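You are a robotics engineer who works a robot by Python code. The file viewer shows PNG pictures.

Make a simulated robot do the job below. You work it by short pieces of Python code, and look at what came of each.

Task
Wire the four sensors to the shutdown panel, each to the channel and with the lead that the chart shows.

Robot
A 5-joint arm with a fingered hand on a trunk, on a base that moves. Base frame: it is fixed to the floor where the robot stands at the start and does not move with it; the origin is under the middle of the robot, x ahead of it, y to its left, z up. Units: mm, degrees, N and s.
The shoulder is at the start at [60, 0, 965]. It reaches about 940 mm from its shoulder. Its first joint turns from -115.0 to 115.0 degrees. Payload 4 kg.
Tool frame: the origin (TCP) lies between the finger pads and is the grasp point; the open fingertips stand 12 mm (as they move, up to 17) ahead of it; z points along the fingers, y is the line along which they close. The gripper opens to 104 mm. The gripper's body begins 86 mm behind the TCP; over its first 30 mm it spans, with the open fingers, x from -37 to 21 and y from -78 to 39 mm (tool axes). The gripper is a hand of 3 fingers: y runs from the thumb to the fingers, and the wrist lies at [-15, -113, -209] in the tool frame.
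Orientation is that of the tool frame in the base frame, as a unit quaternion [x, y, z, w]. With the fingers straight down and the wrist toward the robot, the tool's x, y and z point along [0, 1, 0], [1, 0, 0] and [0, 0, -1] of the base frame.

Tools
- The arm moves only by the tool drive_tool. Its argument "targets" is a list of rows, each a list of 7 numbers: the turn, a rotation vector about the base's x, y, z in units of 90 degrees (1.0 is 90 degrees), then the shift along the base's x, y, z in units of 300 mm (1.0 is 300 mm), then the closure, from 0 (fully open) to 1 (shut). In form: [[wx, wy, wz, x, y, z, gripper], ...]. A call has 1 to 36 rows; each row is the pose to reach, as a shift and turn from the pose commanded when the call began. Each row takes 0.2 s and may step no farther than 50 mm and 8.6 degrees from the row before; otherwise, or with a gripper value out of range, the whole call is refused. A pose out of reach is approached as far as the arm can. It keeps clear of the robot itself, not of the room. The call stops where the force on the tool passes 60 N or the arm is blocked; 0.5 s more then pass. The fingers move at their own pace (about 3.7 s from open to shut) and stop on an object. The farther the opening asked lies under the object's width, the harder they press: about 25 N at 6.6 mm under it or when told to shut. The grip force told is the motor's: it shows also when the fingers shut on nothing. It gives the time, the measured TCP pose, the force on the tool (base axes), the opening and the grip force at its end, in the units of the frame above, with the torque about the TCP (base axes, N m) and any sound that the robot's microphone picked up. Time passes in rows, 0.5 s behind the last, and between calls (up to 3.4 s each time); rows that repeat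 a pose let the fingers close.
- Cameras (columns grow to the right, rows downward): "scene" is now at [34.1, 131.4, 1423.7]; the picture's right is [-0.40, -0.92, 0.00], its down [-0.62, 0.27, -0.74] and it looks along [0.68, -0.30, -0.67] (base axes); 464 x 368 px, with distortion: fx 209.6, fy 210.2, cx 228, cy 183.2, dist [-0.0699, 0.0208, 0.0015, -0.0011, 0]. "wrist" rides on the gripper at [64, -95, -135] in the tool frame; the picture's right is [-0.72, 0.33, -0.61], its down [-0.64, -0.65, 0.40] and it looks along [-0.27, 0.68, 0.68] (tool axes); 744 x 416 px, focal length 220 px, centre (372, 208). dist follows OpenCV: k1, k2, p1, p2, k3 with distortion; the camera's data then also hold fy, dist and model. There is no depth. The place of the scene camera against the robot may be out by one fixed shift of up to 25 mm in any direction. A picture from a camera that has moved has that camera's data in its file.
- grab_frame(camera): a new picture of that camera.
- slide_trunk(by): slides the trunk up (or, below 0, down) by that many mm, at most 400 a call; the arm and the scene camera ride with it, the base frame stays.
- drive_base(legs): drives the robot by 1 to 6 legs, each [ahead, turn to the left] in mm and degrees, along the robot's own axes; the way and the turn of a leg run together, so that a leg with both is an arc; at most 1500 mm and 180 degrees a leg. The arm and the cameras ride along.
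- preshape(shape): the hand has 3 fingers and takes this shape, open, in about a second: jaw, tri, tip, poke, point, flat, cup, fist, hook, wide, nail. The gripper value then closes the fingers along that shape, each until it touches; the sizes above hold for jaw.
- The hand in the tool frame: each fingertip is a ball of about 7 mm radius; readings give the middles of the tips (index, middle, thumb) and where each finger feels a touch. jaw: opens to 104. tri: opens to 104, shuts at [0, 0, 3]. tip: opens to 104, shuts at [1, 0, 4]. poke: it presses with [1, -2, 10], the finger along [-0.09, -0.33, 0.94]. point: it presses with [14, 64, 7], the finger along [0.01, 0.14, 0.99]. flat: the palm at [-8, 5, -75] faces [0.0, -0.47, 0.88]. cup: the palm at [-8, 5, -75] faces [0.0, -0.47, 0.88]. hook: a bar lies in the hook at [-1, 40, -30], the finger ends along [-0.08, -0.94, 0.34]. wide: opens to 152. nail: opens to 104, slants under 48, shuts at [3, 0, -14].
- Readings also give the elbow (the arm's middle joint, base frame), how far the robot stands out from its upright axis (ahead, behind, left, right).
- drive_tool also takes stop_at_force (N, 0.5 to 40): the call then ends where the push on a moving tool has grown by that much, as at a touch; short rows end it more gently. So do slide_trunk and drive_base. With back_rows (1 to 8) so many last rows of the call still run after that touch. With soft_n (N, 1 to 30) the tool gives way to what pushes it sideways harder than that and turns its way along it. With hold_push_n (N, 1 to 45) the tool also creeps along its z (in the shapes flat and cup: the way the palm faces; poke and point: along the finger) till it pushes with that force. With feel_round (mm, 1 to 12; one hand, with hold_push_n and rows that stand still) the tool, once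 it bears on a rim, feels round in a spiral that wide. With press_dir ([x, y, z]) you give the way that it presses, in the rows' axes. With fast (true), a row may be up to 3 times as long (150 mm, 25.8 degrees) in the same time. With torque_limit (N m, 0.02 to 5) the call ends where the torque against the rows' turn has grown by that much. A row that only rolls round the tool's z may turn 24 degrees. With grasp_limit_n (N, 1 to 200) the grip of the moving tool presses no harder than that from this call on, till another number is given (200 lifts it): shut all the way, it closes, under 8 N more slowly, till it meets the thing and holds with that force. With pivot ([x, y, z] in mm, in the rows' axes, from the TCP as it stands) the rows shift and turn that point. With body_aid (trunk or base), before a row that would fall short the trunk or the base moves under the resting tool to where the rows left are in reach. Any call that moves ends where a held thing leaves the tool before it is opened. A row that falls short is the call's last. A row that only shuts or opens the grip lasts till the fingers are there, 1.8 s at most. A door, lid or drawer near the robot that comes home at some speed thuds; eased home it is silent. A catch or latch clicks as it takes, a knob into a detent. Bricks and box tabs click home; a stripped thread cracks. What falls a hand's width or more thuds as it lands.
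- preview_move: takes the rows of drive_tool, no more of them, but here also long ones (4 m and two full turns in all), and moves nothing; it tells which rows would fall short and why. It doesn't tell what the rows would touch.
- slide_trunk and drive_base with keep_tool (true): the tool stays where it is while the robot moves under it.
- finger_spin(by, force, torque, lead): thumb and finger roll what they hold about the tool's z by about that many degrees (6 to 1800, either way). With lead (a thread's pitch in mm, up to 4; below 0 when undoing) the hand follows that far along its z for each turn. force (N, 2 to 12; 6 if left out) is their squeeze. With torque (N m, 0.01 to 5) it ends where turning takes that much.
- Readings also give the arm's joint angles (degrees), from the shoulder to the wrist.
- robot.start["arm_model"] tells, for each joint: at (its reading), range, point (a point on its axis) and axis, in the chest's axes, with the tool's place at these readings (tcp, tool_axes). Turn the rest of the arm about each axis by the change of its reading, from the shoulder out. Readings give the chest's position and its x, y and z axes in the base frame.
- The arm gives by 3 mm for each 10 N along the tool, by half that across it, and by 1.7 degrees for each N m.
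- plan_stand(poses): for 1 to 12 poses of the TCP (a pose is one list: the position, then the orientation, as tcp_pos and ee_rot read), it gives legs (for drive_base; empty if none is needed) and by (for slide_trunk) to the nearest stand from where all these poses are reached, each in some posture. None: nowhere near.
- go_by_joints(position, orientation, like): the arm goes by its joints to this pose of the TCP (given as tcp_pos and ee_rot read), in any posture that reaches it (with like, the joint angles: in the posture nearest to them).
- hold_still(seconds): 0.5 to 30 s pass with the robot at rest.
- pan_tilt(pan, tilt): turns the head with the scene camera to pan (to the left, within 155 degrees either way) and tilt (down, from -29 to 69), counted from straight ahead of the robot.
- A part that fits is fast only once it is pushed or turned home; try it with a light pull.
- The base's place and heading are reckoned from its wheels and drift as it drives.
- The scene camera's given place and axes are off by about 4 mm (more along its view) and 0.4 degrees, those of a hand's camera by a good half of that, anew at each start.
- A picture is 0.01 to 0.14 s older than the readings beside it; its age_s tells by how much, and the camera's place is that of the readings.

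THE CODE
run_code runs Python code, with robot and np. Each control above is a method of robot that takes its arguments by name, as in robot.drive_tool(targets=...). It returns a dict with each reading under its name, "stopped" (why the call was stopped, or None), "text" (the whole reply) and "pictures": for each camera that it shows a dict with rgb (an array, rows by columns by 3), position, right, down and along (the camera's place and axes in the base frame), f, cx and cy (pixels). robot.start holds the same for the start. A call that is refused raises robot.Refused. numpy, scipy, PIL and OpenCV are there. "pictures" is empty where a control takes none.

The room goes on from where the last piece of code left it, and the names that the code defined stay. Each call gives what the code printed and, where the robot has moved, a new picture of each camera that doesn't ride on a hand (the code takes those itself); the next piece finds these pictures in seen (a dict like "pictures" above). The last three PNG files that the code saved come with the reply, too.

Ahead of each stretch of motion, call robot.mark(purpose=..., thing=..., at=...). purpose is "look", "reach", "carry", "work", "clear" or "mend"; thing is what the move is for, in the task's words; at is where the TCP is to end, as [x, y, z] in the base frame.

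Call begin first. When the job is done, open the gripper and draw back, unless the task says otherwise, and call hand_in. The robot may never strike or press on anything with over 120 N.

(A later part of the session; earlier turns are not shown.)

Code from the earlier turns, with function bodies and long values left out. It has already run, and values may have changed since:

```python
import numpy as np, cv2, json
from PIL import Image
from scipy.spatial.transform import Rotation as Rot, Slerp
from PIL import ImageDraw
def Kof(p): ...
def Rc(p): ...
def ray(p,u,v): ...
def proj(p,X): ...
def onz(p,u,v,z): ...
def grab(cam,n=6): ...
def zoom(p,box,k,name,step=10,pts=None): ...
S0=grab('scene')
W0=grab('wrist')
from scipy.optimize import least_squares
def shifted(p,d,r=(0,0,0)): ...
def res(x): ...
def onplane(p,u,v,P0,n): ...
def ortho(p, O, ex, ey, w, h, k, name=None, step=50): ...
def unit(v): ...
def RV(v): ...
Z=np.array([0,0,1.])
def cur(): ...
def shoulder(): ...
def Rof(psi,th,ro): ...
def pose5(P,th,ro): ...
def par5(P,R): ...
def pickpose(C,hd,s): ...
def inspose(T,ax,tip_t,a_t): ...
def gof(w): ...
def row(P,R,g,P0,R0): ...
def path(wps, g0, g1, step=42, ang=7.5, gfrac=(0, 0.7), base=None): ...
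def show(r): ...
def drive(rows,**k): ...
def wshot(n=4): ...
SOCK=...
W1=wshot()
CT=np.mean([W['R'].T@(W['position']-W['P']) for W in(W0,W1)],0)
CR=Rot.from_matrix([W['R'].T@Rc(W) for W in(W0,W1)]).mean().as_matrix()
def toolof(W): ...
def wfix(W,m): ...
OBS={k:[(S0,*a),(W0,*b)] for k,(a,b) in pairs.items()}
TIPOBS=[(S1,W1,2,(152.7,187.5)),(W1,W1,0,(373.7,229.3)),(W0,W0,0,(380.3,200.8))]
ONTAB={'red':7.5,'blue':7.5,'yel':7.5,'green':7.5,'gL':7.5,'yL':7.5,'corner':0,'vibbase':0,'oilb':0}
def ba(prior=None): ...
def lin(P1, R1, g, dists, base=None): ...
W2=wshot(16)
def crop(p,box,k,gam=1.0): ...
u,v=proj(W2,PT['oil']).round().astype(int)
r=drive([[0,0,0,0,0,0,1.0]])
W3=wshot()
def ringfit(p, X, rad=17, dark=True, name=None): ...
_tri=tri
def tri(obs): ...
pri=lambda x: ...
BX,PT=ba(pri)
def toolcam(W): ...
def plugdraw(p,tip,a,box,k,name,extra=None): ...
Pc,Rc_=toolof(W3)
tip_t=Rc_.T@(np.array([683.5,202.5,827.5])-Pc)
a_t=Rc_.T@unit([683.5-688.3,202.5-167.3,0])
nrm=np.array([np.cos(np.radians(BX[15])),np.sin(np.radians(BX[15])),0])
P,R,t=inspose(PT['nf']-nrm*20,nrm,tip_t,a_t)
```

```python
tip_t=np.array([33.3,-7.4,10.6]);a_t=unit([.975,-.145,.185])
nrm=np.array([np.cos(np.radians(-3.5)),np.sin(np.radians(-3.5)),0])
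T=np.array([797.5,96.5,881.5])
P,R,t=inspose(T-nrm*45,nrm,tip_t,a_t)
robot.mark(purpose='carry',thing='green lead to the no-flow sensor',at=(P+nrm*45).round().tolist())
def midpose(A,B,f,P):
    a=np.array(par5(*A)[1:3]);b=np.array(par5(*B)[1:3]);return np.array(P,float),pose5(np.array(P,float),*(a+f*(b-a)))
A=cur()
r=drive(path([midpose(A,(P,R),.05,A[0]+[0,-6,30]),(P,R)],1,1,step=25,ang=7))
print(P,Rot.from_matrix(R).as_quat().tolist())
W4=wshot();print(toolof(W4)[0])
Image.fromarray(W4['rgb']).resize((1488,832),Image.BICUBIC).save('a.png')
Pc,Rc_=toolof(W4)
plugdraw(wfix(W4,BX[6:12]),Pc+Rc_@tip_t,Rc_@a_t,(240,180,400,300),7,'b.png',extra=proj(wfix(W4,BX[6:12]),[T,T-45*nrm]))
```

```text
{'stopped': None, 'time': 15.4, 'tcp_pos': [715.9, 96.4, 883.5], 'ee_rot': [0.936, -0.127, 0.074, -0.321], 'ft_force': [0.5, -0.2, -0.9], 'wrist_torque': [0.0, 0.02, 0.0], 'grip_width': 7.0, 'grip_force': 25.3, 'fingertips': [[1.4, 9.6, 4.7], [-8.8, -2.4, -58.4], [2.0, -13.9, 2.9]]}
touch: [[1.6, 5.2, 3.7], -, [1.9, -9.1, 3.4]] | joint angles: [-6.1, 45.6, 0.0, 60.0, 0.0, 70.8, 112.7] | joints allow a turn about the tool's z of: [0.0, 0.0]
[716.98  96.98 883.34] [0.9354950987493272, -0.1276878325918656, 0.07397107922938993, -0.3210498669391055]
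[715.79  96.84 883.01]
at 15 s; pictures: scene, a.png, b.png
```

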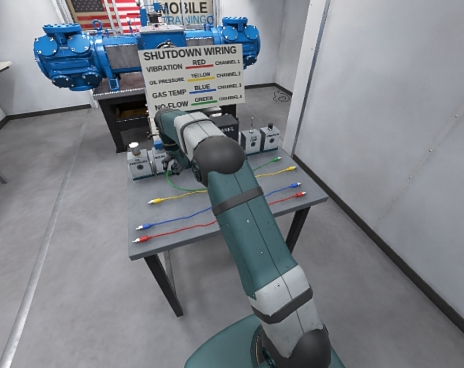

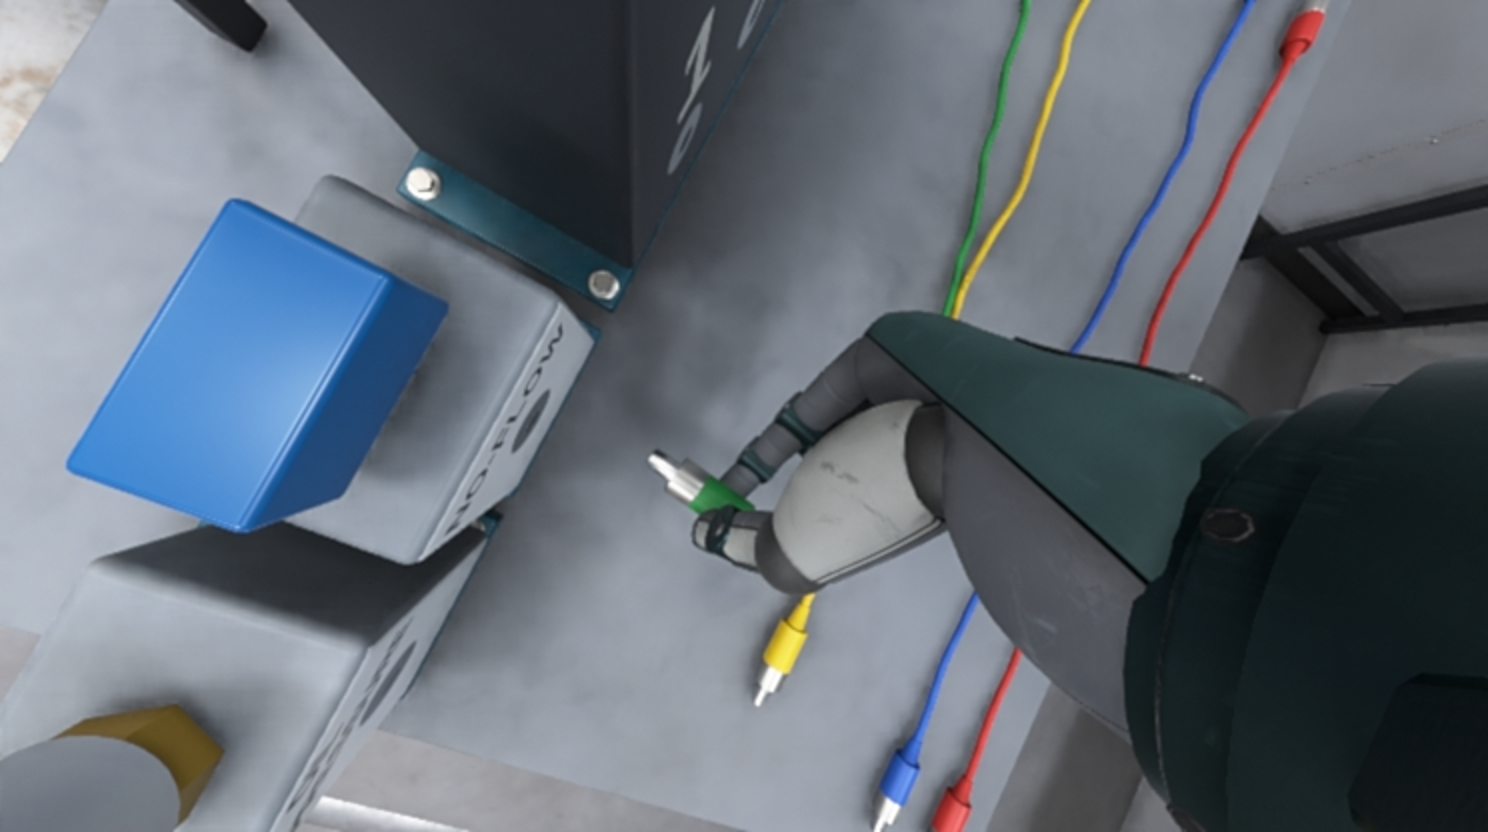

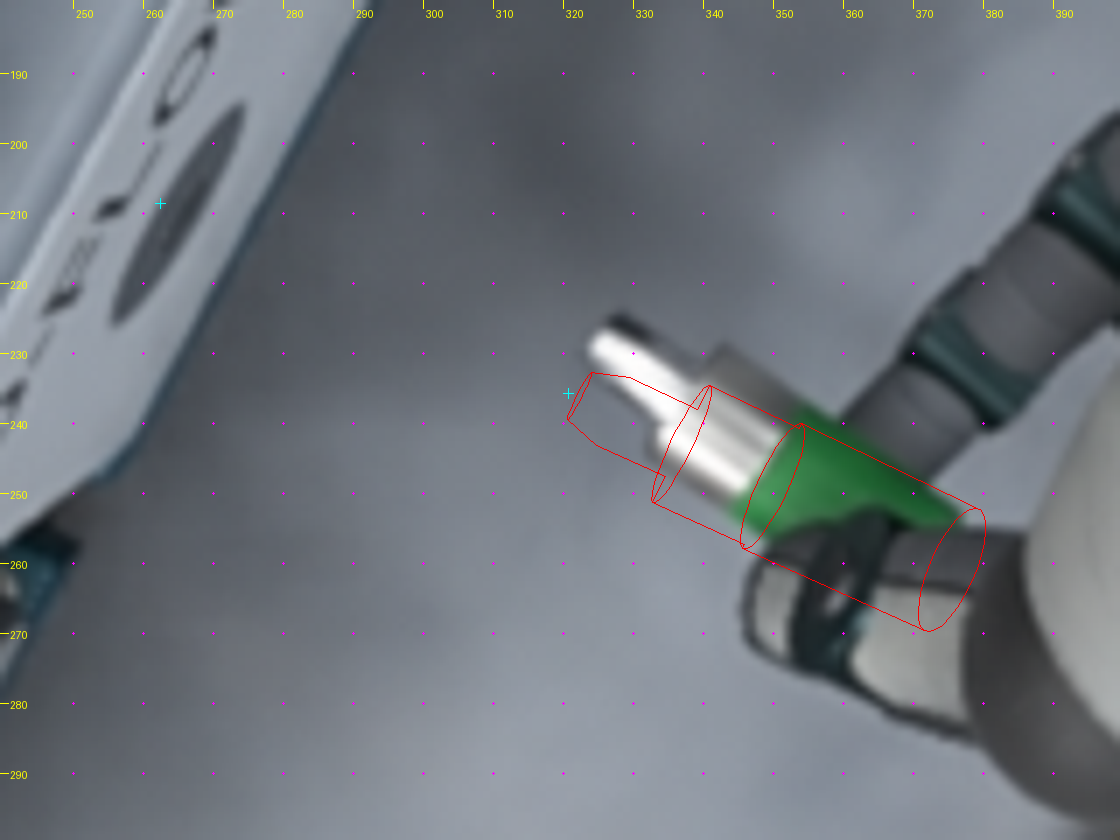

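```python
from scipy.ndimage import map_coordinates
from scipy.optimize import minimize
PROF=[(0,3),(4,4.2),(12.3,4.2),(12.3,7.4),(23.6,7.4),(23.6,8),(47,8)]
def plugdraw(p,tip,a,box,k,name,extra=None):
    zoom(p,box,k,name,pts=extra);im=Image.open(name);d=ImageDraw.Draw(im)
    e=unit(np.cross(a,tip-p['position']));f=np.cross(a,e)
    px=lambda X:[tuple(v) for v in (np.atleast_2d(proj(p,X))-np.round(box[:2])+.5)*k]
    for sg in(1,-1): d.line(px([tip-a*s+sg*e*r_ for s,r_ in PROF]),fill='red')
    t=np.linspace(0,np.pi,20)
    for s,r_ in[(0,3),(12.3,7.4),(23.6,8),(47,8)]: d.line(px(tip-a*s+r_*(np.outer(np.cos(t),e)+np.outer(np.sin(t),f))),fill='red')
    im.save(name)
def pj(p,X):
    c=(X-p['position'])@Rc(p);return c[...,:2]/c[...,2:]*p['f']+[p['cx'],p['cy']]
def edgescore(p,img,tip,a,smax=47,smin=0):
    e=unit(np.cross(a,tip-p['position']));f=np.cross(a,e);X=[];N=[]
    for s0,s1,r_ in[(4,11.5,4.2),(13,23,7.4),(24.5,46,8)]:
        for s in np.arange(max(s0,smin),min(s1,smax),1.):
            for sg in(1,-1): X.append(tip-a*s+sg*e*r_);N.append(sg*e)
    for s,r_,n in[(0,3,4),(23.6,8,14),(47,8,8)]:
        if smin<=s<=smax:
            for t in np.linspace(.3,np.pi-.3,n): X.append(tip-a*s+r_*(np.cos(t)*e+np.sin(t)*f));N.append(a)
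    X=np.array(X);N=np.array(N);A=pj(p,X+.55*N);B=pj(p,X-.55*N)
    d=np.array([map_coordinates(img[...,c],A.T[::-1],order=1)-map_coordinates(img[...,c],B.T[::-1],order=1) for c in range(3)])
    return np.sum(np.sqrt(np.linalg.norm(d,axis=0)))
def labimg(p):
    l=cv2.cvtColor(p['rgb'].astype(np.float32)/255,cv2.COLOR_RGB2Lab);return l
def handfit(W,a0,smax=29,smin=0,name='b.png',dz=.8,extra=None):
    p=toolcam(W);img=labimg(W);tp=W['tips'];c0=(tp[0]+tp[2])/2+[0,0,dz];y=unit(tp[0]-tp[2])
    a0=unit(a0-y*(a0@y));z=np.cross(a0,y)*np.sign(a0[0])
    def mk(x):
        a=unit(a0+z*np.radians(x[0])+y*np.radians(x[1]));return c0+z*x[3]+y*x[4]+a*(35.3+x[2]),a
    def cost(x): return -edgescore(p,img,*mk(x),smax,smin)/4+.5*((x[0]/8)**2+(x[1]/1)**2+(x[2]/3)**2+(x[3]/1)**2+(x[4]/.5)**2)
    st=sorted((cost([i,0,j,k,0]),i,j,k) for i in range(-16,17,2) for j in np.arange(-6,6.1,1) for k in(-1.5,0,1.5))[:3]
    o=min((minimize(cost,[i,0,j,k,0],method='Powell') for _,i,j,k in st),key=lambda o:o.fun)
    tip,a=mk(o.x);print('handfit',o.x,'tip',tip,'axis',a.round(3).tolist())
    u,v=pj(p,tip-a*20);plugdraw(p,tip,a,(u-55,v-42,u+55,v+42),9,name,extra);return tip,a
def tablefit(W,C,hd,name='b.png',rng=8,hr=12,z=None):
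    p=wfix(W,BX[6:12]);img=labimg(W);z=z or ZT+8
    def mk(x):
        a=np.array([np.cos(np.radians(x[2])),np.sin(np.radians(x[2])),0]);return np.array([x[0],x[1],z])+35.3*a,a
    cost=lambda x:-edgescore(p,img,*mk(x))
    st=sorted((cost([C[0]+i,C[1]+j,hd+k]),C[0]+i,C[1]+j,hd+k) for i in np.arange(-rng,rng+.1,1.) for j in np.arange(-rng,rng+.1,1.5) for k in range(-hr,hr+1,4))[:3]
    o=min((minimize(cost,s[1:],method='Nelder-Mead',options=dict(initial_simplex=np.array(s[1:])+np.vstack([np.zeros(3),np.eye(3)]))) for s in st),key=lambda o:o.fun)
    tip,a=mk(o.x);u,v=pj(p,tip-a*24);plugdraw(p,tip,a,(u-55,v-42,u+55,v+42),9,name);print('tablefit',o.x,o.fun);return o.x
ZT=820.6
tip_t,a_t=handfit(W4,a_t)
def blob(p,box,dark=True,thr=None):
    x0,y0,x1,y1=box;k=8;g=cv2.resize(p['rgb'][y0:y1,x0:x1].astype(np.float32).mean(2),None,fx=k,fy=k,interpolation=cv2.INTER_CUBIC)
    m=(g<thr) if dark else (g>thr)
    from scipy.ndimage import label,binary_fill_holes
    L,_=label(binary_fill_holes(m) if not dark else m);m=L==L[g.shape[0]//2,g.shape[1]//2];yy,xx=np.nonzero(m)
    return x0+(xx.mean()+.5)/k-.5,y0+(yy.mean()+.5)/k-.5,m.sum()/k/k
print(W4['rgb'][210,255:276].mean(1))
print(blob(W4,(245,190,286,231),thr=115),blob(W4,(175,320,216,361),thr=105),blob(W4,(325,45,360,94),False,80))
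zoom(W4,(160,300,230,380),9,'a.png');zoom(W4,(310,0,400,100),9,'c.png')
```

```text
handfit [-6.52  1.12 -0.28  0.09  0.46] tip [36.53 -0.36  7.82] axis [0.995, 0.038, 0.088]
[ 72.67  86.67 118.33 154.33 161.67 161.   142.67  99.    79.    80.67  71.33  61.    66.    97.33 139.   152.67 150.67 149.   146.67 144.33 126.  ]
(np.float64(264.9264367952241), np.float64(210.12789609589692), np.float64(164.890625)) (np.float64(194.5975673700267), np.float64(339.61458465742976), np.float64(122.921875)) (np.float64(342.0771897810219), np.float64(68.53278968978103), np.float64(171.25))
at 15 s; pictures: b.png, a.png, c.png
```

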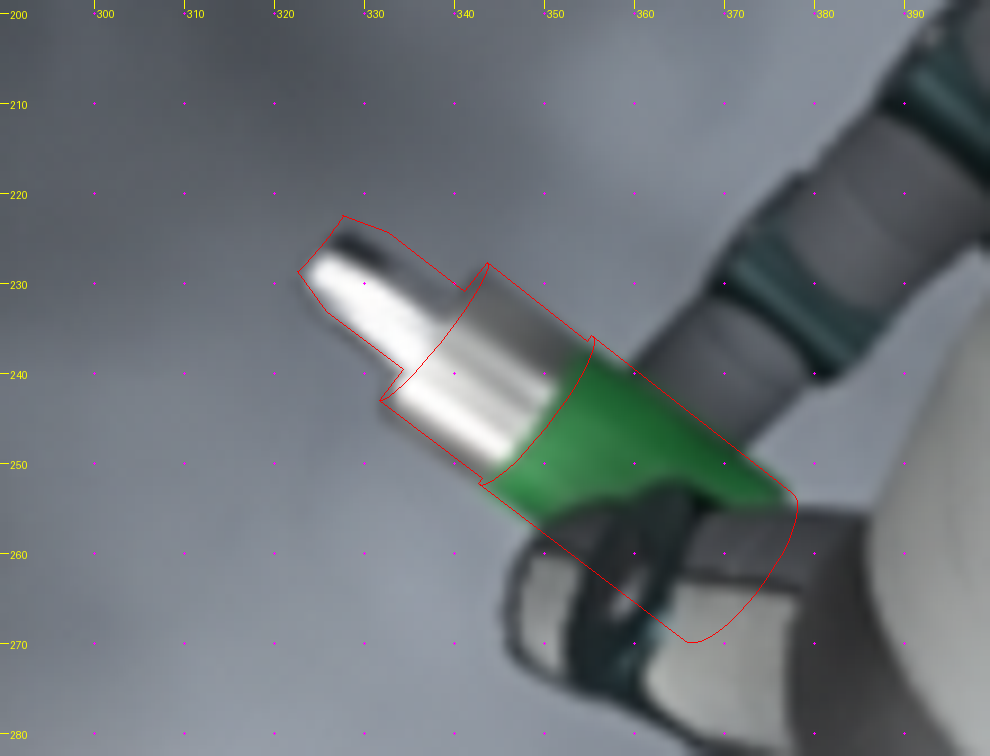

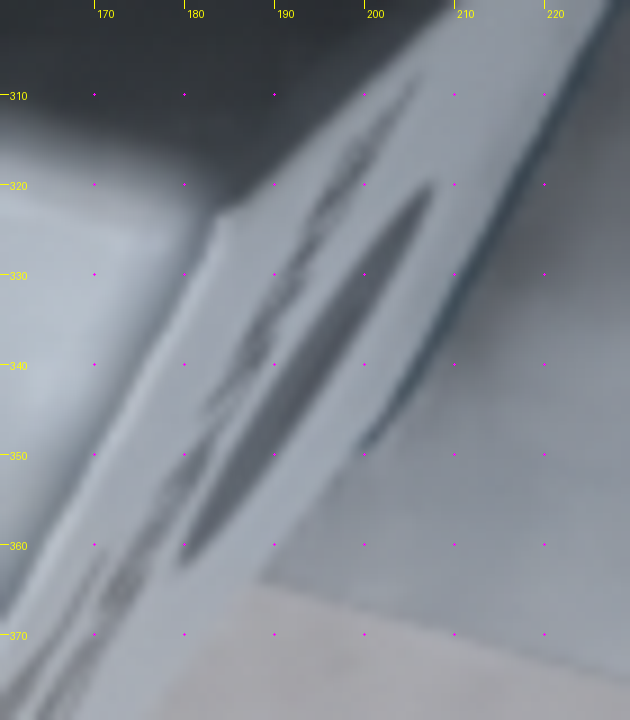

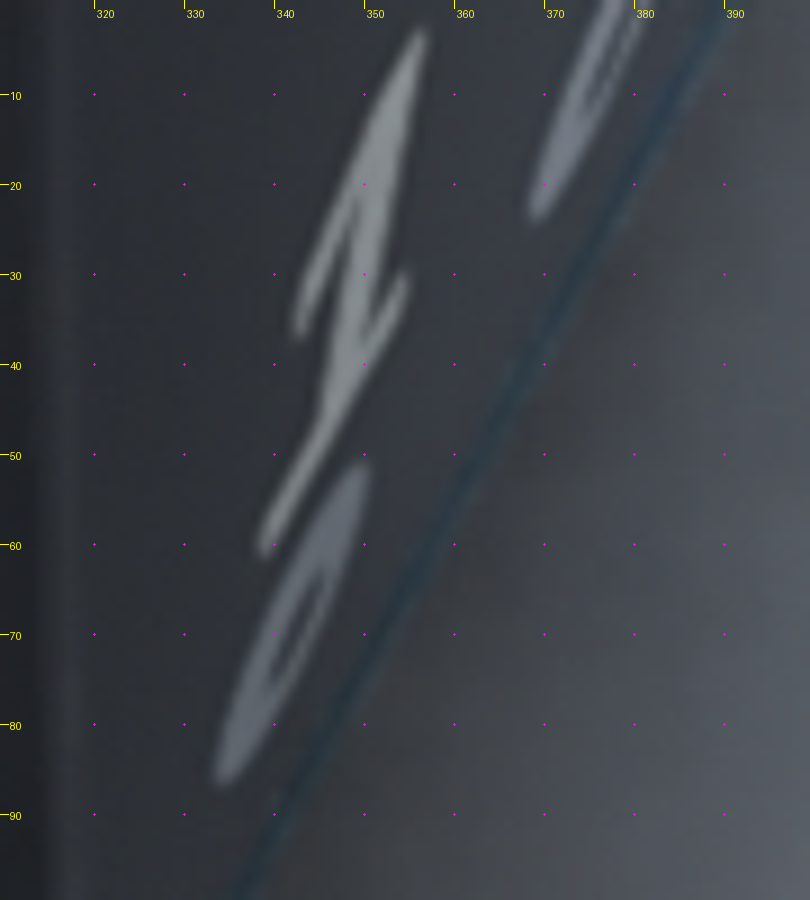

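```python
def ba(prior=None):
    names=list(OBS);X0=np.array([PT[k] if k in PT else tri(OBS[k])[0] for k in names])
    Ws={id(p):p for k in names for p,_,_ in OBS[k] if 'dist' not in p};idx={k:i for i,k in enumerate(Ws)};n0=17+6*len(Ws)
    def cam(p,x):
        if 'dist' in p: return shifted(p,x[:3],x[3:6])
        e=x[17+6*idx[id(p)]:23+6*idx[id(p)]] if id(p) in idx else np.zeros(6)
        return shifted(wfix(p,x[6:12]),e[:3],e[3:])
    def res(x):
        X=x[n0:].reshape(-1,3);r=[];C={}
        def pr(p,X):
            if id(p) not in C: C[id(p)]=cam(p,x)
            return (proj if 'dist' in p else pj)(C[id(p)],X)
        n=np.array([np.cos(np.radians(x[15])),np.sin(np.radians(x[15])),0])
        for k,Xk in zip(names,X):
            for p,u,v in OBS[k]: r+=list((pr(p,Xk)-[u,v])/((.25 if 'dist' in p else .3) if k in SOCK else (.5 if 'dist' in p else .7)))
            if k in ONTAB: r.append((Xk[2]-ONTAB[k]-x[12])/.7)
            if k in SOCK: r+=[(Xk[2]-x[13])/.2,(Xk@n-x[14]-(x[16] if k[0]=='c' else 0))/.3]
        for p,W,i,uv in TIPOBS:
            P,R=toolof(W);Y=P+R@W['tips'][i];r+=list(((pr(p,Y) if 'dist' in p else pj(wfix(p,x[6:12]),Y))-uv)/.7)
        E=x[17:n0].reshape(-1,6)
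        r=np.r_[r,x[:3]/14,x[3:6]/.3,x[6:9]/1.5,x[9:12]/.15,x[16]/3,(E[:,:3]/.4).ravel(),(E[:,3:]/.15).ravel()]
        return np.r_[r,prior(x)] if prior else r
    o=least_squares(res,np.r_[BX,np.zeros(n0-17),X0.ravel()],loss='soft_l1',max_nfev=40)
    sd=np.sqrt(np.diag(np.linalg.inv(o.jac.T@o.jac)))
    print('scene',o.x[:6],'wrist',o.x[6:12],'table,sockz,face,ang,dpanel',o.x[12:17],'sd',sd[6:17],'max res',np.abs(o.fun).max());print(o.x[17:n0].reshape(-1,6))
    return o.x[:17],dict(zip(names,o.x[n0:].reshape(-1,3)))
for k in ONTAB:
    if ONTAB[k]: ONTAB[k]=8
OBS.pop('oiltop');OBS.pop('vibtop')
OBS['nf'].append((W4,264.9,210.1));OBS['oil'].append((W4,193.6,340.9));OBS['c1'].append((W4,342,68.9))
BX,PT=ba(pri)
for k in SOCK: print(k,PT[k])
for W in(W1,W2,W4): tablefit(W,[639,166],86,name='a.png',rng=3,hr=4)
print(onz(wfix(W4,BX[6:12]),264.9,210.1,BX[13]))
```

```text
scene [  2.18   3.74 -15.38  -0.01   0.11   0.05] wrist [-0.05 -0.59  0.21  0.    0.01  0.01] table,sockz,face,ang,dpanel [820.59 882.27 787.79  -3.71   0.14] sd [0.69 0.83 0.83 0.14 0.12 0.13 0.76 0.91 1.   0.2  0.7 ] max res 4.757818625132586
[[ 0.01  0.01  0.03  0.01 -0.04 -0.01]
 [ 0.36 -0.2   0.01 -0.01 -0.   -0.  ]
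 [-0.38  0.33 -0.09 -0.01  0.01  0.09]
 [-0.01 -0.05  0.02 -0.03  0.   -0.04]]
oil [802.09 196.01 882.29]
nf [795.75  96.56 882.3 ]
c1 [788.24 -20.85 882.25]
c2 [784.4  -80.   882.28]
c3 [ 780.61 -138.21  882.26]
c4 [ 776.84 -196.52  882.27]
gas [ 769.13 -313.18  882.26]
vib [ 762.71 -412.62  882.27]
tablefit [638.26 166.48  87.31] -496.2491149902344
tablefit [639.21 165.68  86.75] -511.9712829589844
tablefit [639.36 166.06  89.94] -422.8830261230469
[795.77  96.69 882.27]
at 15 s; pictures: a.png
```

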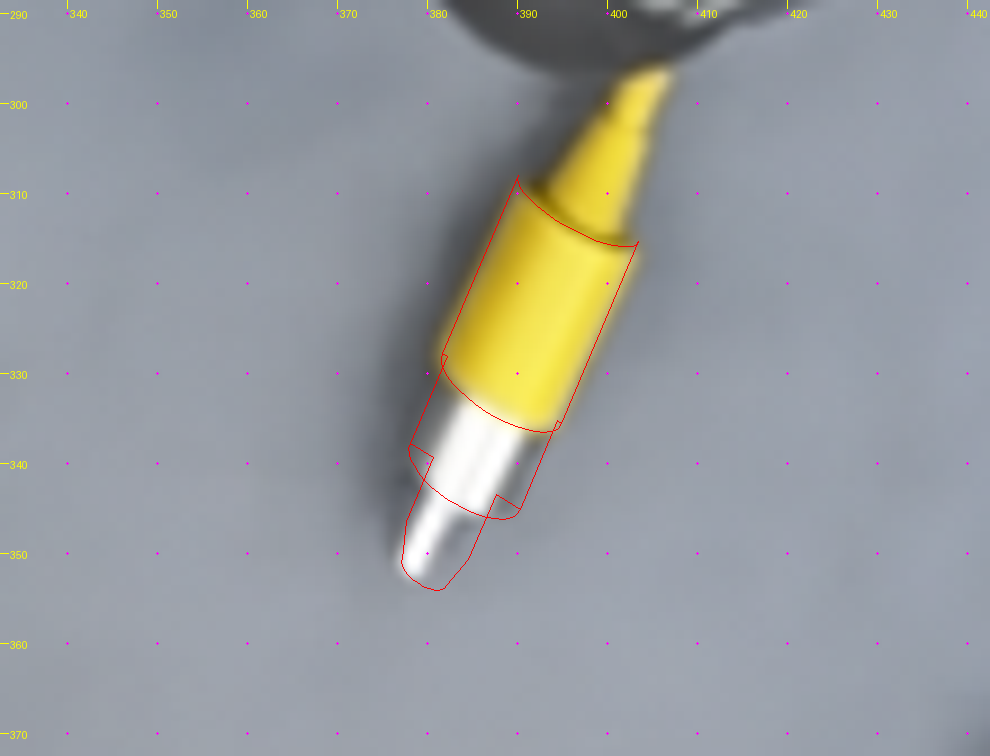

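```python
nrm=np.array([np.cos(np.radians(-3.7)),np.sin(np.radians(-3.7)),0]);lat=np.cross(Z,nrm);FB=np.array([nrm,lat,Z])
def best(W):
    P1,R1=toolof(W);return (P1+W['P'])/2,Rot.from_matrix([R1,W['R']]).mean().as_matrix()
def rel(W,T,tip_t,a_t):
    for nm,(P,R) in(('cam',toolof(W)),('tcp',(W['P'],W['R']))): print(nm,'tip-socket (in,left,up)',FB@(P+R@tip_t-T),'axis deg',np.degrees(FB@R@a_t)[1:])
T=PT['nf'].copy()
P,R,t=inspose(T-nrm*4,nrm,tip_t,a_t)
r=drive(path([(P-nrm*14,R),(P,R)],1,1,step=14,ang=4,base=best(W4)))
W5=wshot();Pc,Rc_=toolof(W5)
tip_t,a_t=handfit(W5,a_t,extra=pj(wfix(W5,BX[6:12]),np.array([T,T+12.7*lat,T-12.7*lat])));rel(W5,T,tip_t,a_t)
Image.fromarray(W5['rgb']).resize((1488,832),Image.BICUBIC).save('a.png')
```

```text
{'stopped': None, 'time': 17.2, 'tcp_pos': [756.1, 94.9, 886.9], 'ee_rot': [0.944, -0.027, 0.058, -0.323], 'ft_force': [-0.3, 0.5, -1.1], 'wrist_torque': [0.02, -0.04, 0.03], 'grip_width': 6.6, 'grip_force': 25.4, 'fingertips': [[1.4, 9.6, 4.7], [-8.8, -2.4, -58.4], [0.8, -13.3, 1.7]]}
touch: [[0.3, 5.9, 3.8], -, [0.8, -8.6, 2.8]] | joint angles: [-5.1, 55.5, 0.0, 41.7, 0.0, 77.3, 100.1] | joints allow a turn about the tool's z of: [0.0, 0.0]
handfit [-3.15  0.63  1.5   0.65  0.  ] tip [37.82 -2.61  5.6 ] axis [0.999, -0.018, 0.026]
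cam tip-socket (in,left,up) [-2.48 -1.11  4.71] axis deg [0.38 4.88]
tcp tip-socket (in,left,up) [-1.42  0.36  5.3 ] axis deg [0.36 4.76]
at 17 s; pictures: scene, b.png, a.png
```

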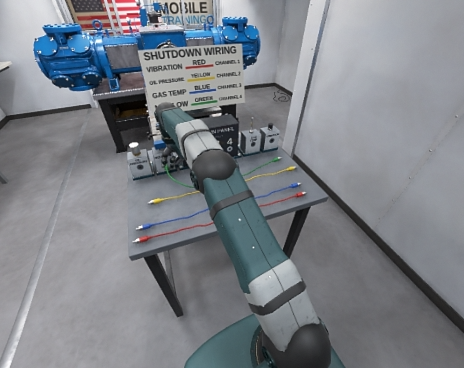

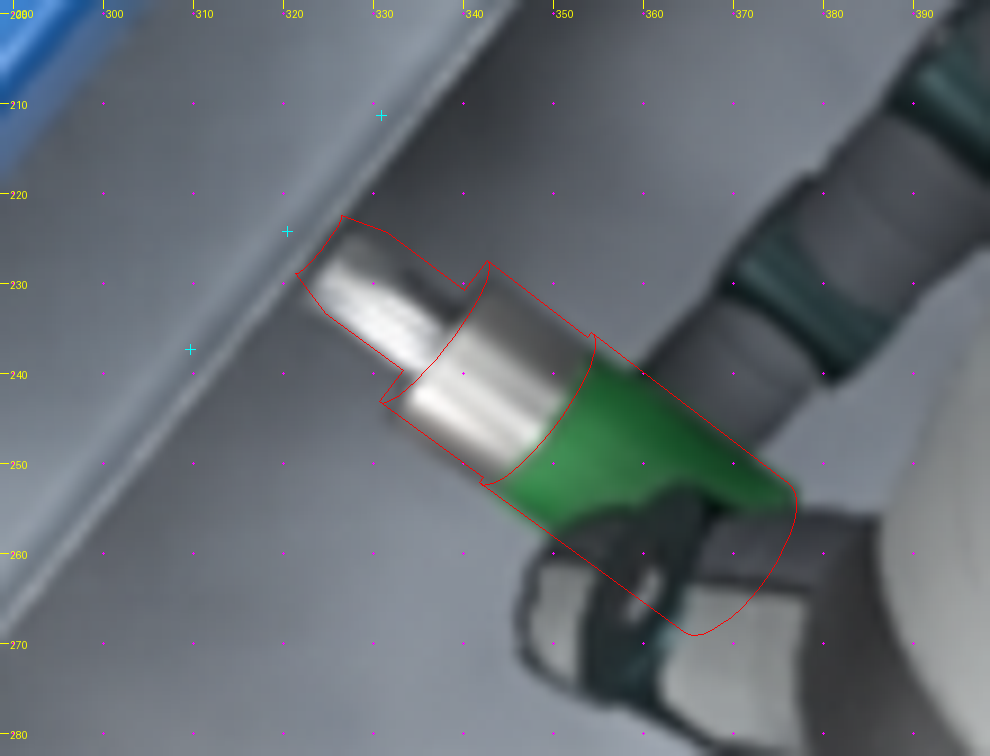

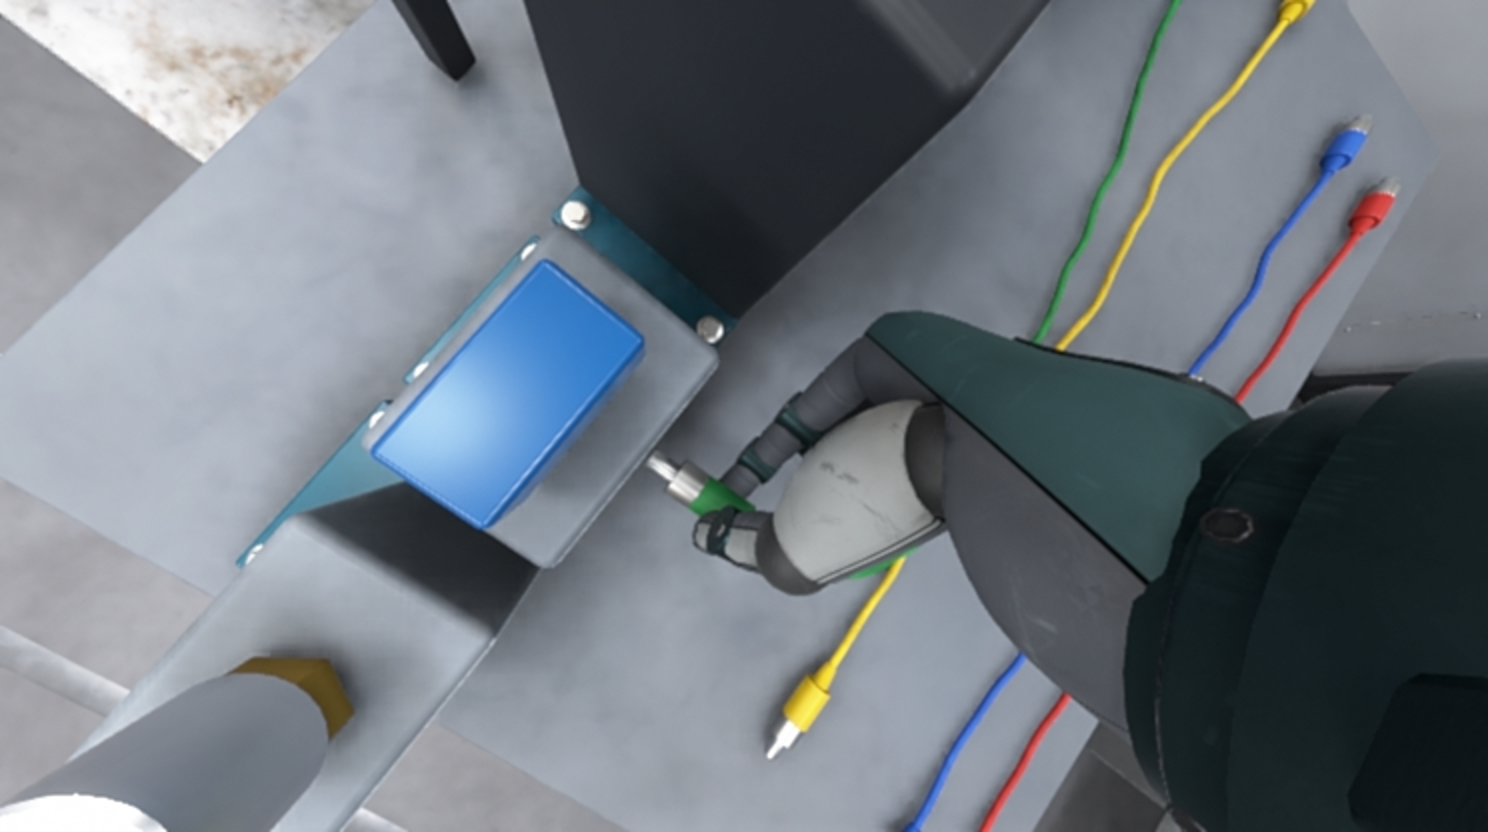

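```python
HUE=dict(g=(-.82,.57),y=(-.1,.99),b=(.3,-.95),r=(.87,.5))
def chroma(W,col):
    x=W['rgb'].astype(np.float32);R_,G_,B_=x[...,0],x[...,1],x[...,2]
    return dict(g=G_-(R_+B_)/2,y=(R_+G_)/2-B_,b=B_-(R_+G_)/2,r=R_-(G_+B_)/2)[col]
def unwrap(p,tip,a,k=12):
    # the plug seen square-on: columns run along it, rows across it, on its near surface
    e=unit(np.cross(a,tip-p['position']));f=np.cross(a,e)
    s=np.arange(-6,62,1/k);w=np.arange(-12,12,1/k);S_,W_=np.meshgrid(s,w)
    r_=np.where(S_<11.5,4.2,8.);h=np.sqrt(np.maximum(r_**2-W_**2,0))
    uv=pj(p,tip-S_[...,None]*a+W_[...,None]*e+h[...,None]*f).astype(np.float32)
    im=cv2.remap(p['rgb'],uv[...,0],uv[...,1],cv2.INTER_CUBIC)
    for ss in(0,12.3,23.6,47): im[::4,int((ss+6)*k)]=(255,0,255)
    for ww in(-8,0,8): im[int((ww+12)*k),::6]=(255,0,255)
    for ww in(-4.2,4.2): im[int((ww+12)*k),:18*k:6]=(255,0,255)
    return im
def tpose(x):
    a=np.array([np.cos(np.radians(x[2])),np.sin(np.radians(x[2])),0]);return np.array([x[0],x[1],ZT+8])+35.3*a,a
xy=tablefit(W2,[639,166],86,rng=2,hr=4);xg=tablefit(W2,[688,168],90,rng=2,hr=4)
ims=[unwrap(wfix(W2,BX[6:12]),*tpose(xy)),unwrap(wfix(W2,BX[6:12]),*tpose(xg)),unwrap(toolcam(W3),np.array([33.3,-7.4,10.6]),unit([.975,-.145,.185]))]
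Image.fromarray(np.vstack(ims)).save('a.png')
c=np.array([1.0,-2,4.3]);ims=[]
for yw,pt in[(-1,1.5),(2.2,5),(6.5,10.5)]:
    a=unit([1,np.tan(np.radians(yw)),np.tan(np.radians(pt))]);ims.append(np.hstack([unwrap(toolcam(W),c+35.3*a,a) for W in(W4,W5)]))
Image.fromarray(np.vstack(ims)).save('b.png')
```

```text
tablefit [639.21 165.68  86.75] -511.97137451171875
tablefit [687.67 168.53  90.68] -406.8097839355469
at 17 s; pictures: a.png, b.png
```

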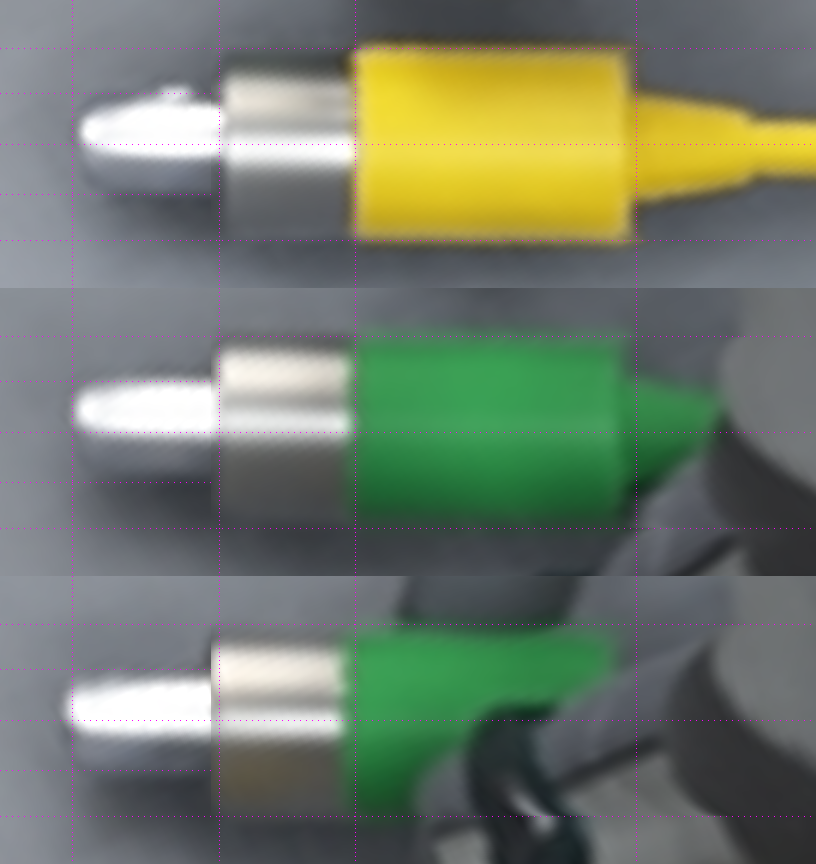

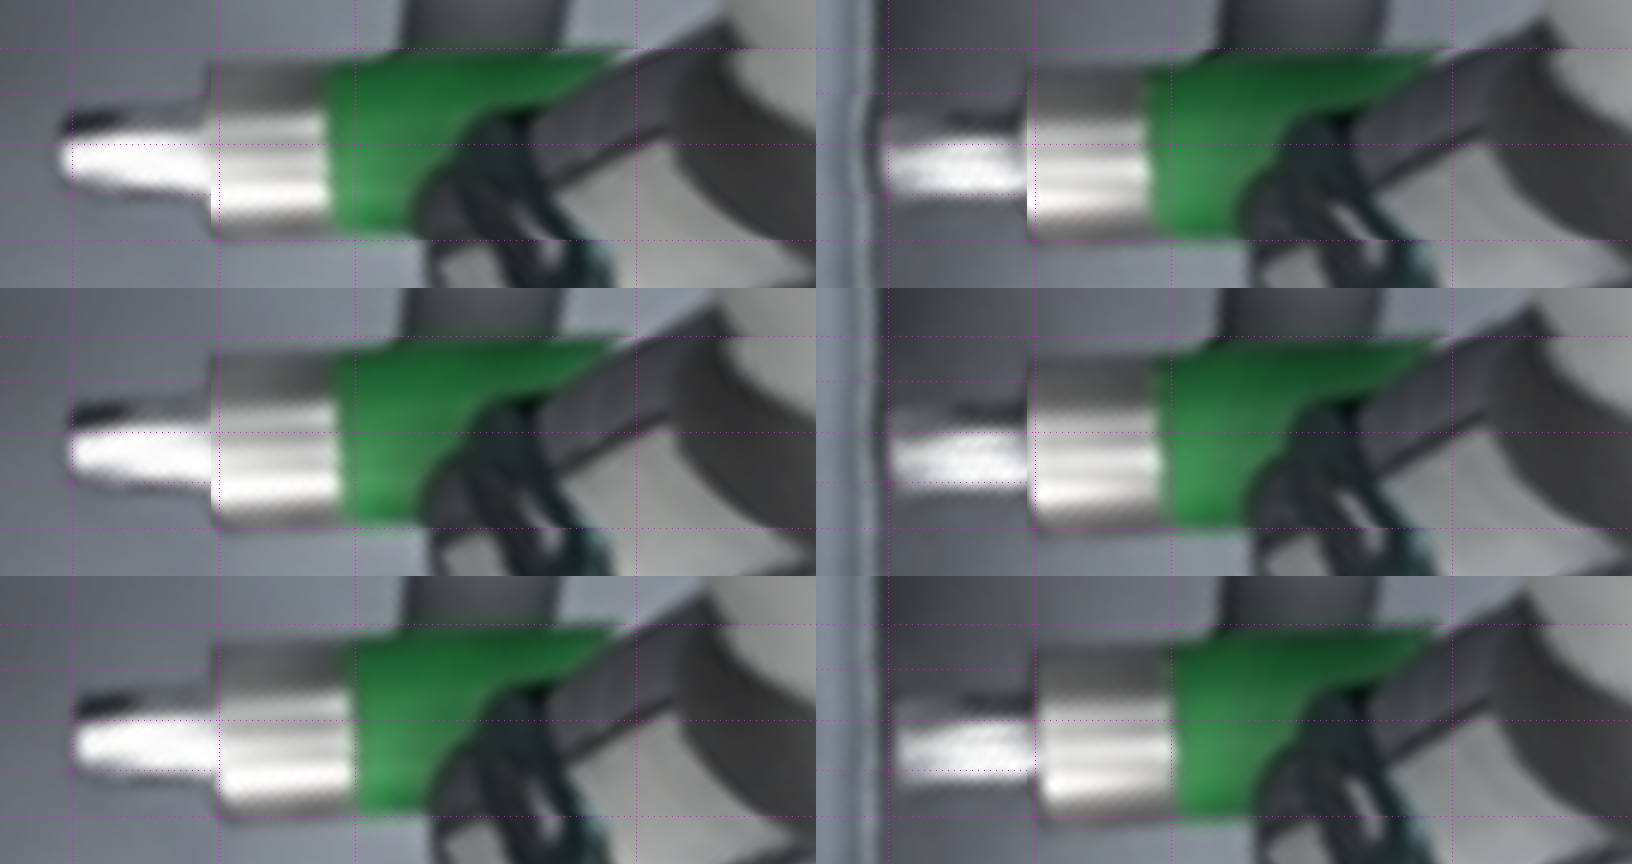

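```python
PROF=[(0,3),(4,4),(12,4),(12,7.2),(23.1,7.2),(23.1,7.6),(45.8,7.6)]
a_t=unit([1,np.tan(np.radians(4.7)),np.tan(np.radians(9.3))]);tip_t=np.array([1,-2,4.3])+35*a_t
rel(W5,T,tip_t,a_t)
ortho(wfix(W5,BX[6:12]),T+[0,0,44],-lat,-nrm,(-60,60),(-70,20),8,'c.png',10)
P,R,t=inspose(T,nrm,tip_t,a_t)
robot.mark(purpose='work',thing='green lead into the no-flow sensor',at=(P+nrm*12).round().tolist())
r=drive(lin(P,R,1,[nrm*d for d in np.r_[-3.5,-2.5,np.arange(-1.5,17,1.2)]],best(W5)),stop_at_force=5)
W6=wshot();rel(W6,T,tip_t,a_t)
plugdraw(toolcam(W6),tip_t,a_t,(290,198,400,282),9,'b.png')
```

```text
cam tip-socket (in,left,up) [-4.34 -1.11 -1.03] axis deg [ 0.65 -4.77]
tcp tip-socket (in,left,up) [-3.3   0.37 -0.44] axis deg [ 0.64 -4.89]
{'stopped': "stopped in row 8: the force on the tool changed by as much as was asked; the commanded pose now lies on the row's line, as far along as the tool got", 'time': 19.3, 'tcp_pos': [760.2, 93.8, 883.1], 'ee_rot': [0.939, -0.019, 0.1, -0.327], 'ft_force': [-0.7, 0.0, -0.1], 'wrist_torque': [0.0, 0.02, 0.0], 'grip_width': 6.6, 'grip_force': 24.8, 'fingertips': [[1.4, 9.6, 4.7], [-8.8, -2.4, -58.4], [-0.1, -13.7, 2.6]]}
touch: [[1.2, 5.1, 4.5], -, [0.4, -8.8, 3.9]] | joint angles: [-5.1, 51.3, 0.0, 50.7, 0.0, 67.7, 100.8] | joints allow a turn about the tool's z of: [0.0, 0.0] | stopped in row 8: the force on the tool changed by as much as was asked; the commanded pose now lies on the row's line, as far along as the tool got
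cam tip-socket (in,left,up) [ 1.21 -1.86 -0.87] axis deg [-0.04 -0.03]
tcp tip-socket (in,left,up) [ 1.21 -0.85 -1.1 ] axis deg [-0.01 -0.04]
at 19 s; pictures: scene, c.png, b.png
```

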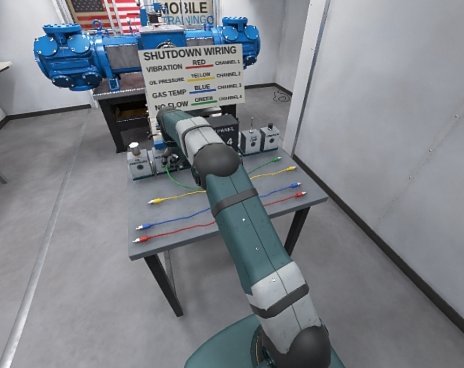

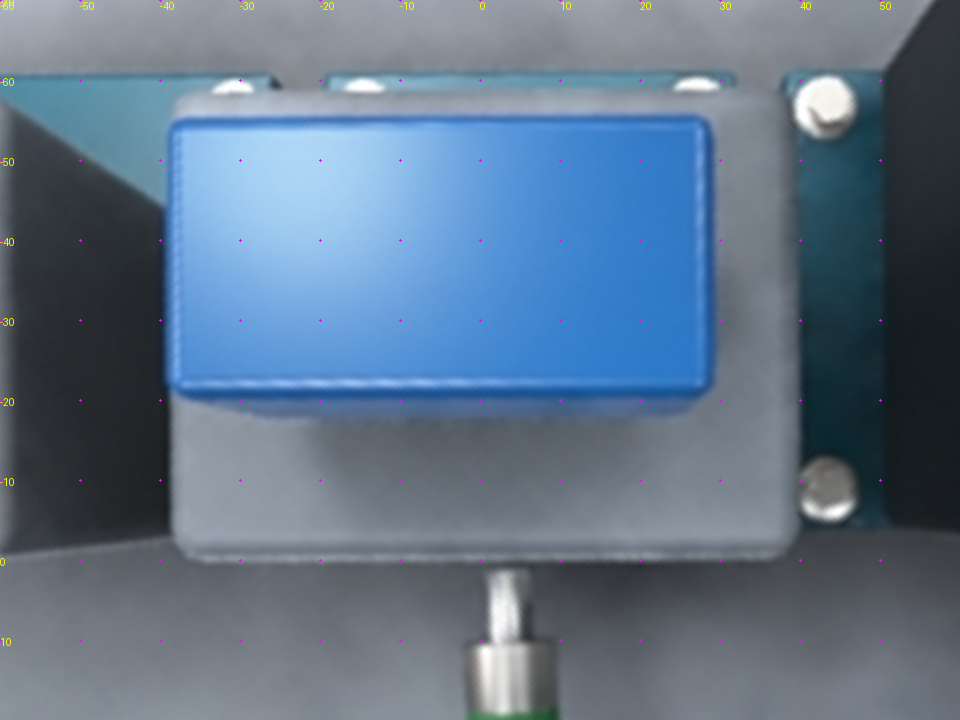

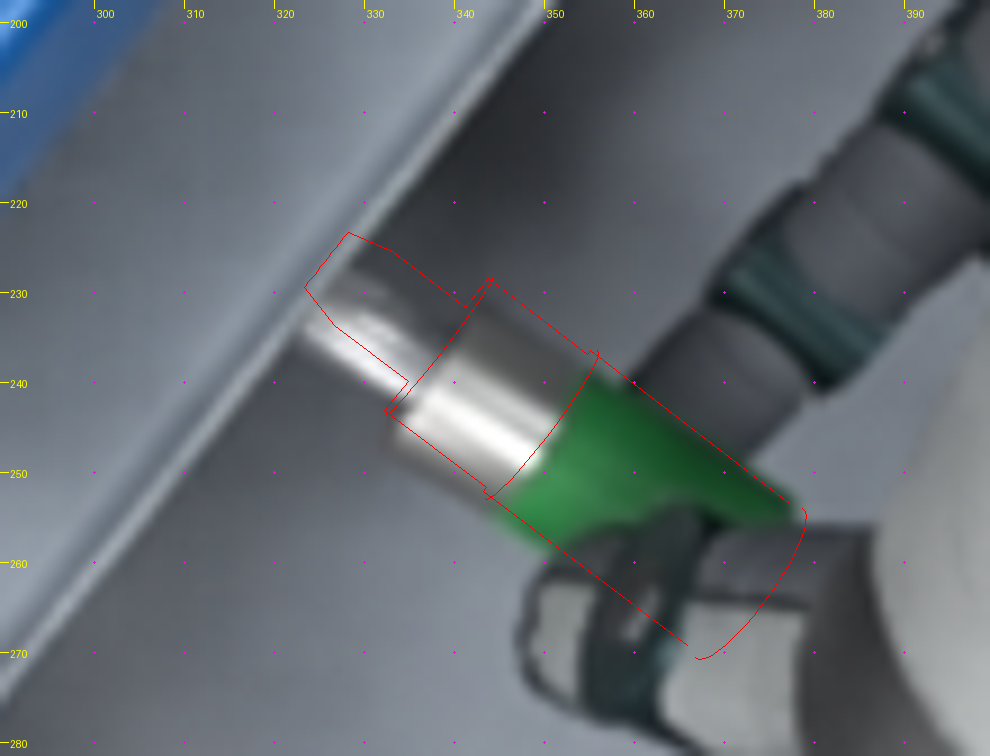

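```python
def handfit2(W,pt0,yw0,c0,s=1,smax=29,smin=0,name='b.png',extra=None,sp=1.0):
    p=toolcam(W);img=labimg(W)
    def mk(x):
        a=unit([s*np.cos(np.radians(pt0+x[0])),np.tan(np.radians(yw0+x[1])),np.sin(np.radians(pt0+x[0]))]);return c0+np.array([0,.8,-.6])*x[3]+a*(35+x[2]),a
    def cost(x):
        tip,a=mk(x);return -(edgescore(p,img,tip,a,smax,smin)+sidescore(p,img,tip,a))/4+.5*((x[0]/sp)**2+(x[1]/8)**2+(x[2]/2)**2+(x[3]/.7)**2)
    st=sorted((cost([0,i,j,k]),i,j,k) for i in range(-16,17,1) for j in np.arange(-4,4.1,1) for k in(-1,0,1))[:3]
    o=min((minimize(cost,[0,i,j,k],method='Nelder-Mead',options=dict(initial_simplex=np.array([0,i,j,k])+.5*np.vstack([np.zeros(4),np.eye(4)]))) for _,i,j,k in st),key=lambda o:o.fun)
    tip,a=mk(o.x);print('pitch,yaw,along,off',o.x+[pt0,yw0,0,0],'tip',tip)
    u,v=pj(p,tip-a*20);plugdraw(p,tip,a,(u-55,v-42,u+55,v+42),9,name,extra);return tip,a
def _sc(p,img,X,N):
    X=np.array(X);N=np.array(N);A=pj(p,X+.55*N);B=pj(p,X-.55*N)
    d=np.array([map_coordinates(img[...,c],A.T[::-1],order=1)-map_coordinates(img[...,c],B.T[::-1],order=1) for c in range(3)])
    return np.sum(np.sqrt(np.linalg.norm(d*np.array([[.5],[1.5],[1.5]]),axis=0)))
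def sidescore(p,img,tip,a):
    e=unit(np.cross(a,tip-p['position']));e*=np.sign(e[1])
    ss=np.arange(29,44,1.);return _sc(p,img,[tip-a*s+7.6*e for s in ss],[e]*len(ss))
def edgescore(p,img,tip,a,smax=47,smin=0):
    e=unit(np.cross(a,tip-p['position']));f=np.cross(a,e);X=[];N=[]
    for s0,s1,r_ in[(5,11.5,4.),(12.7,22.5,7.2),(24,45,7.6)]:
        for s in np.arange(max(s0,smin),min(s1,smax),1.):
            for sg in(1,-1): X.append(tip-a*s+sg*e*r_);N.append(sg*e)
    for s,r_,n in[(0,2.5,3),(23.1,7.6,14),(45.8,7.6,8)]:
        if smin<=s<=smax:
            for t in np.linspace(.3,np.pi-.3,n): X.append(tip-a*s+r_*(np.cos(t)*e+np.sin(t)*f));N.append(a)
    return _sc(p,img,X,N)
c0=np.array([0.3,-2,4.3])
for W in(W3,W4,W5,W6):
    tp,a=handfit2(W,10,0,c0,smin=3 if W is W6 else 0)
    if W in(W5,W6) if False else (W is W5 or W is W6): rel(W,T,tp,a)
tip_t,a_t=tp,a
p=wfix(W6,BX[6:12])
Image.fromarray(np.vstack([ortho(p,T+[0,0,44],-lat,-nrm,(-50,50),(-15,3),12),ortho(p,T,-lat,-nrm,(-50,50),(-3,40),12)])).save('a.png')
for W in (W5,W6):
  for h in(40,44):
    g=ortho(wfix(W,BX[6:12]),T+[0,0,h],-lat,-nrm,(-50,50),(-18,-14),10).astype(float)[...,0].mean(0);d=np.gradient(g);print(h,np.argmax(d[:200])/10-50,np.argmin(d[800:])/10+30)
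print(FB@(W6['position']-T))
```

```text
pitch,yaw,along,off [10.32 -9.96 -0.98 -0.54] tip [33.27 -8.32 10.63]
pitch,yaw,along,off [10.03  4.76  0.82  0.03] tip [35.45  1.   10.5 ]
pitch,yaw,along,off [10.03  4.15  0.42 -0.19] tip [35.09  0.41 10.57]
cam tip-socket (in,left,up) [-4.64 -0.38 -1.3 ] axis deg [ 1.49 -5.04]
tcp tip-socket (in,left,up) [-3.6   1.1  -0.71] axis deg [ 1.47 -5.17]
pitch,yaw,along,off [10.1   1.13 -0.38 -0.28] tip [34.38 -1.54 10.54]
cam tip-socket (in,left,up) [ 0.09  0.41 -0.05] axis deg [3.21 1.52]
tcp tip-socket (in,left,up) [ 0.09  1.42 -0.28] axis deg [3.24 1.51]
40 -40.3 40.7
44 -38.7 40.0
40 -39.9 41.2
44 -38.2 40.5
[ -0.68 -18.24 173.9 ]
at 19 s; pictures: b.png, a.png
```

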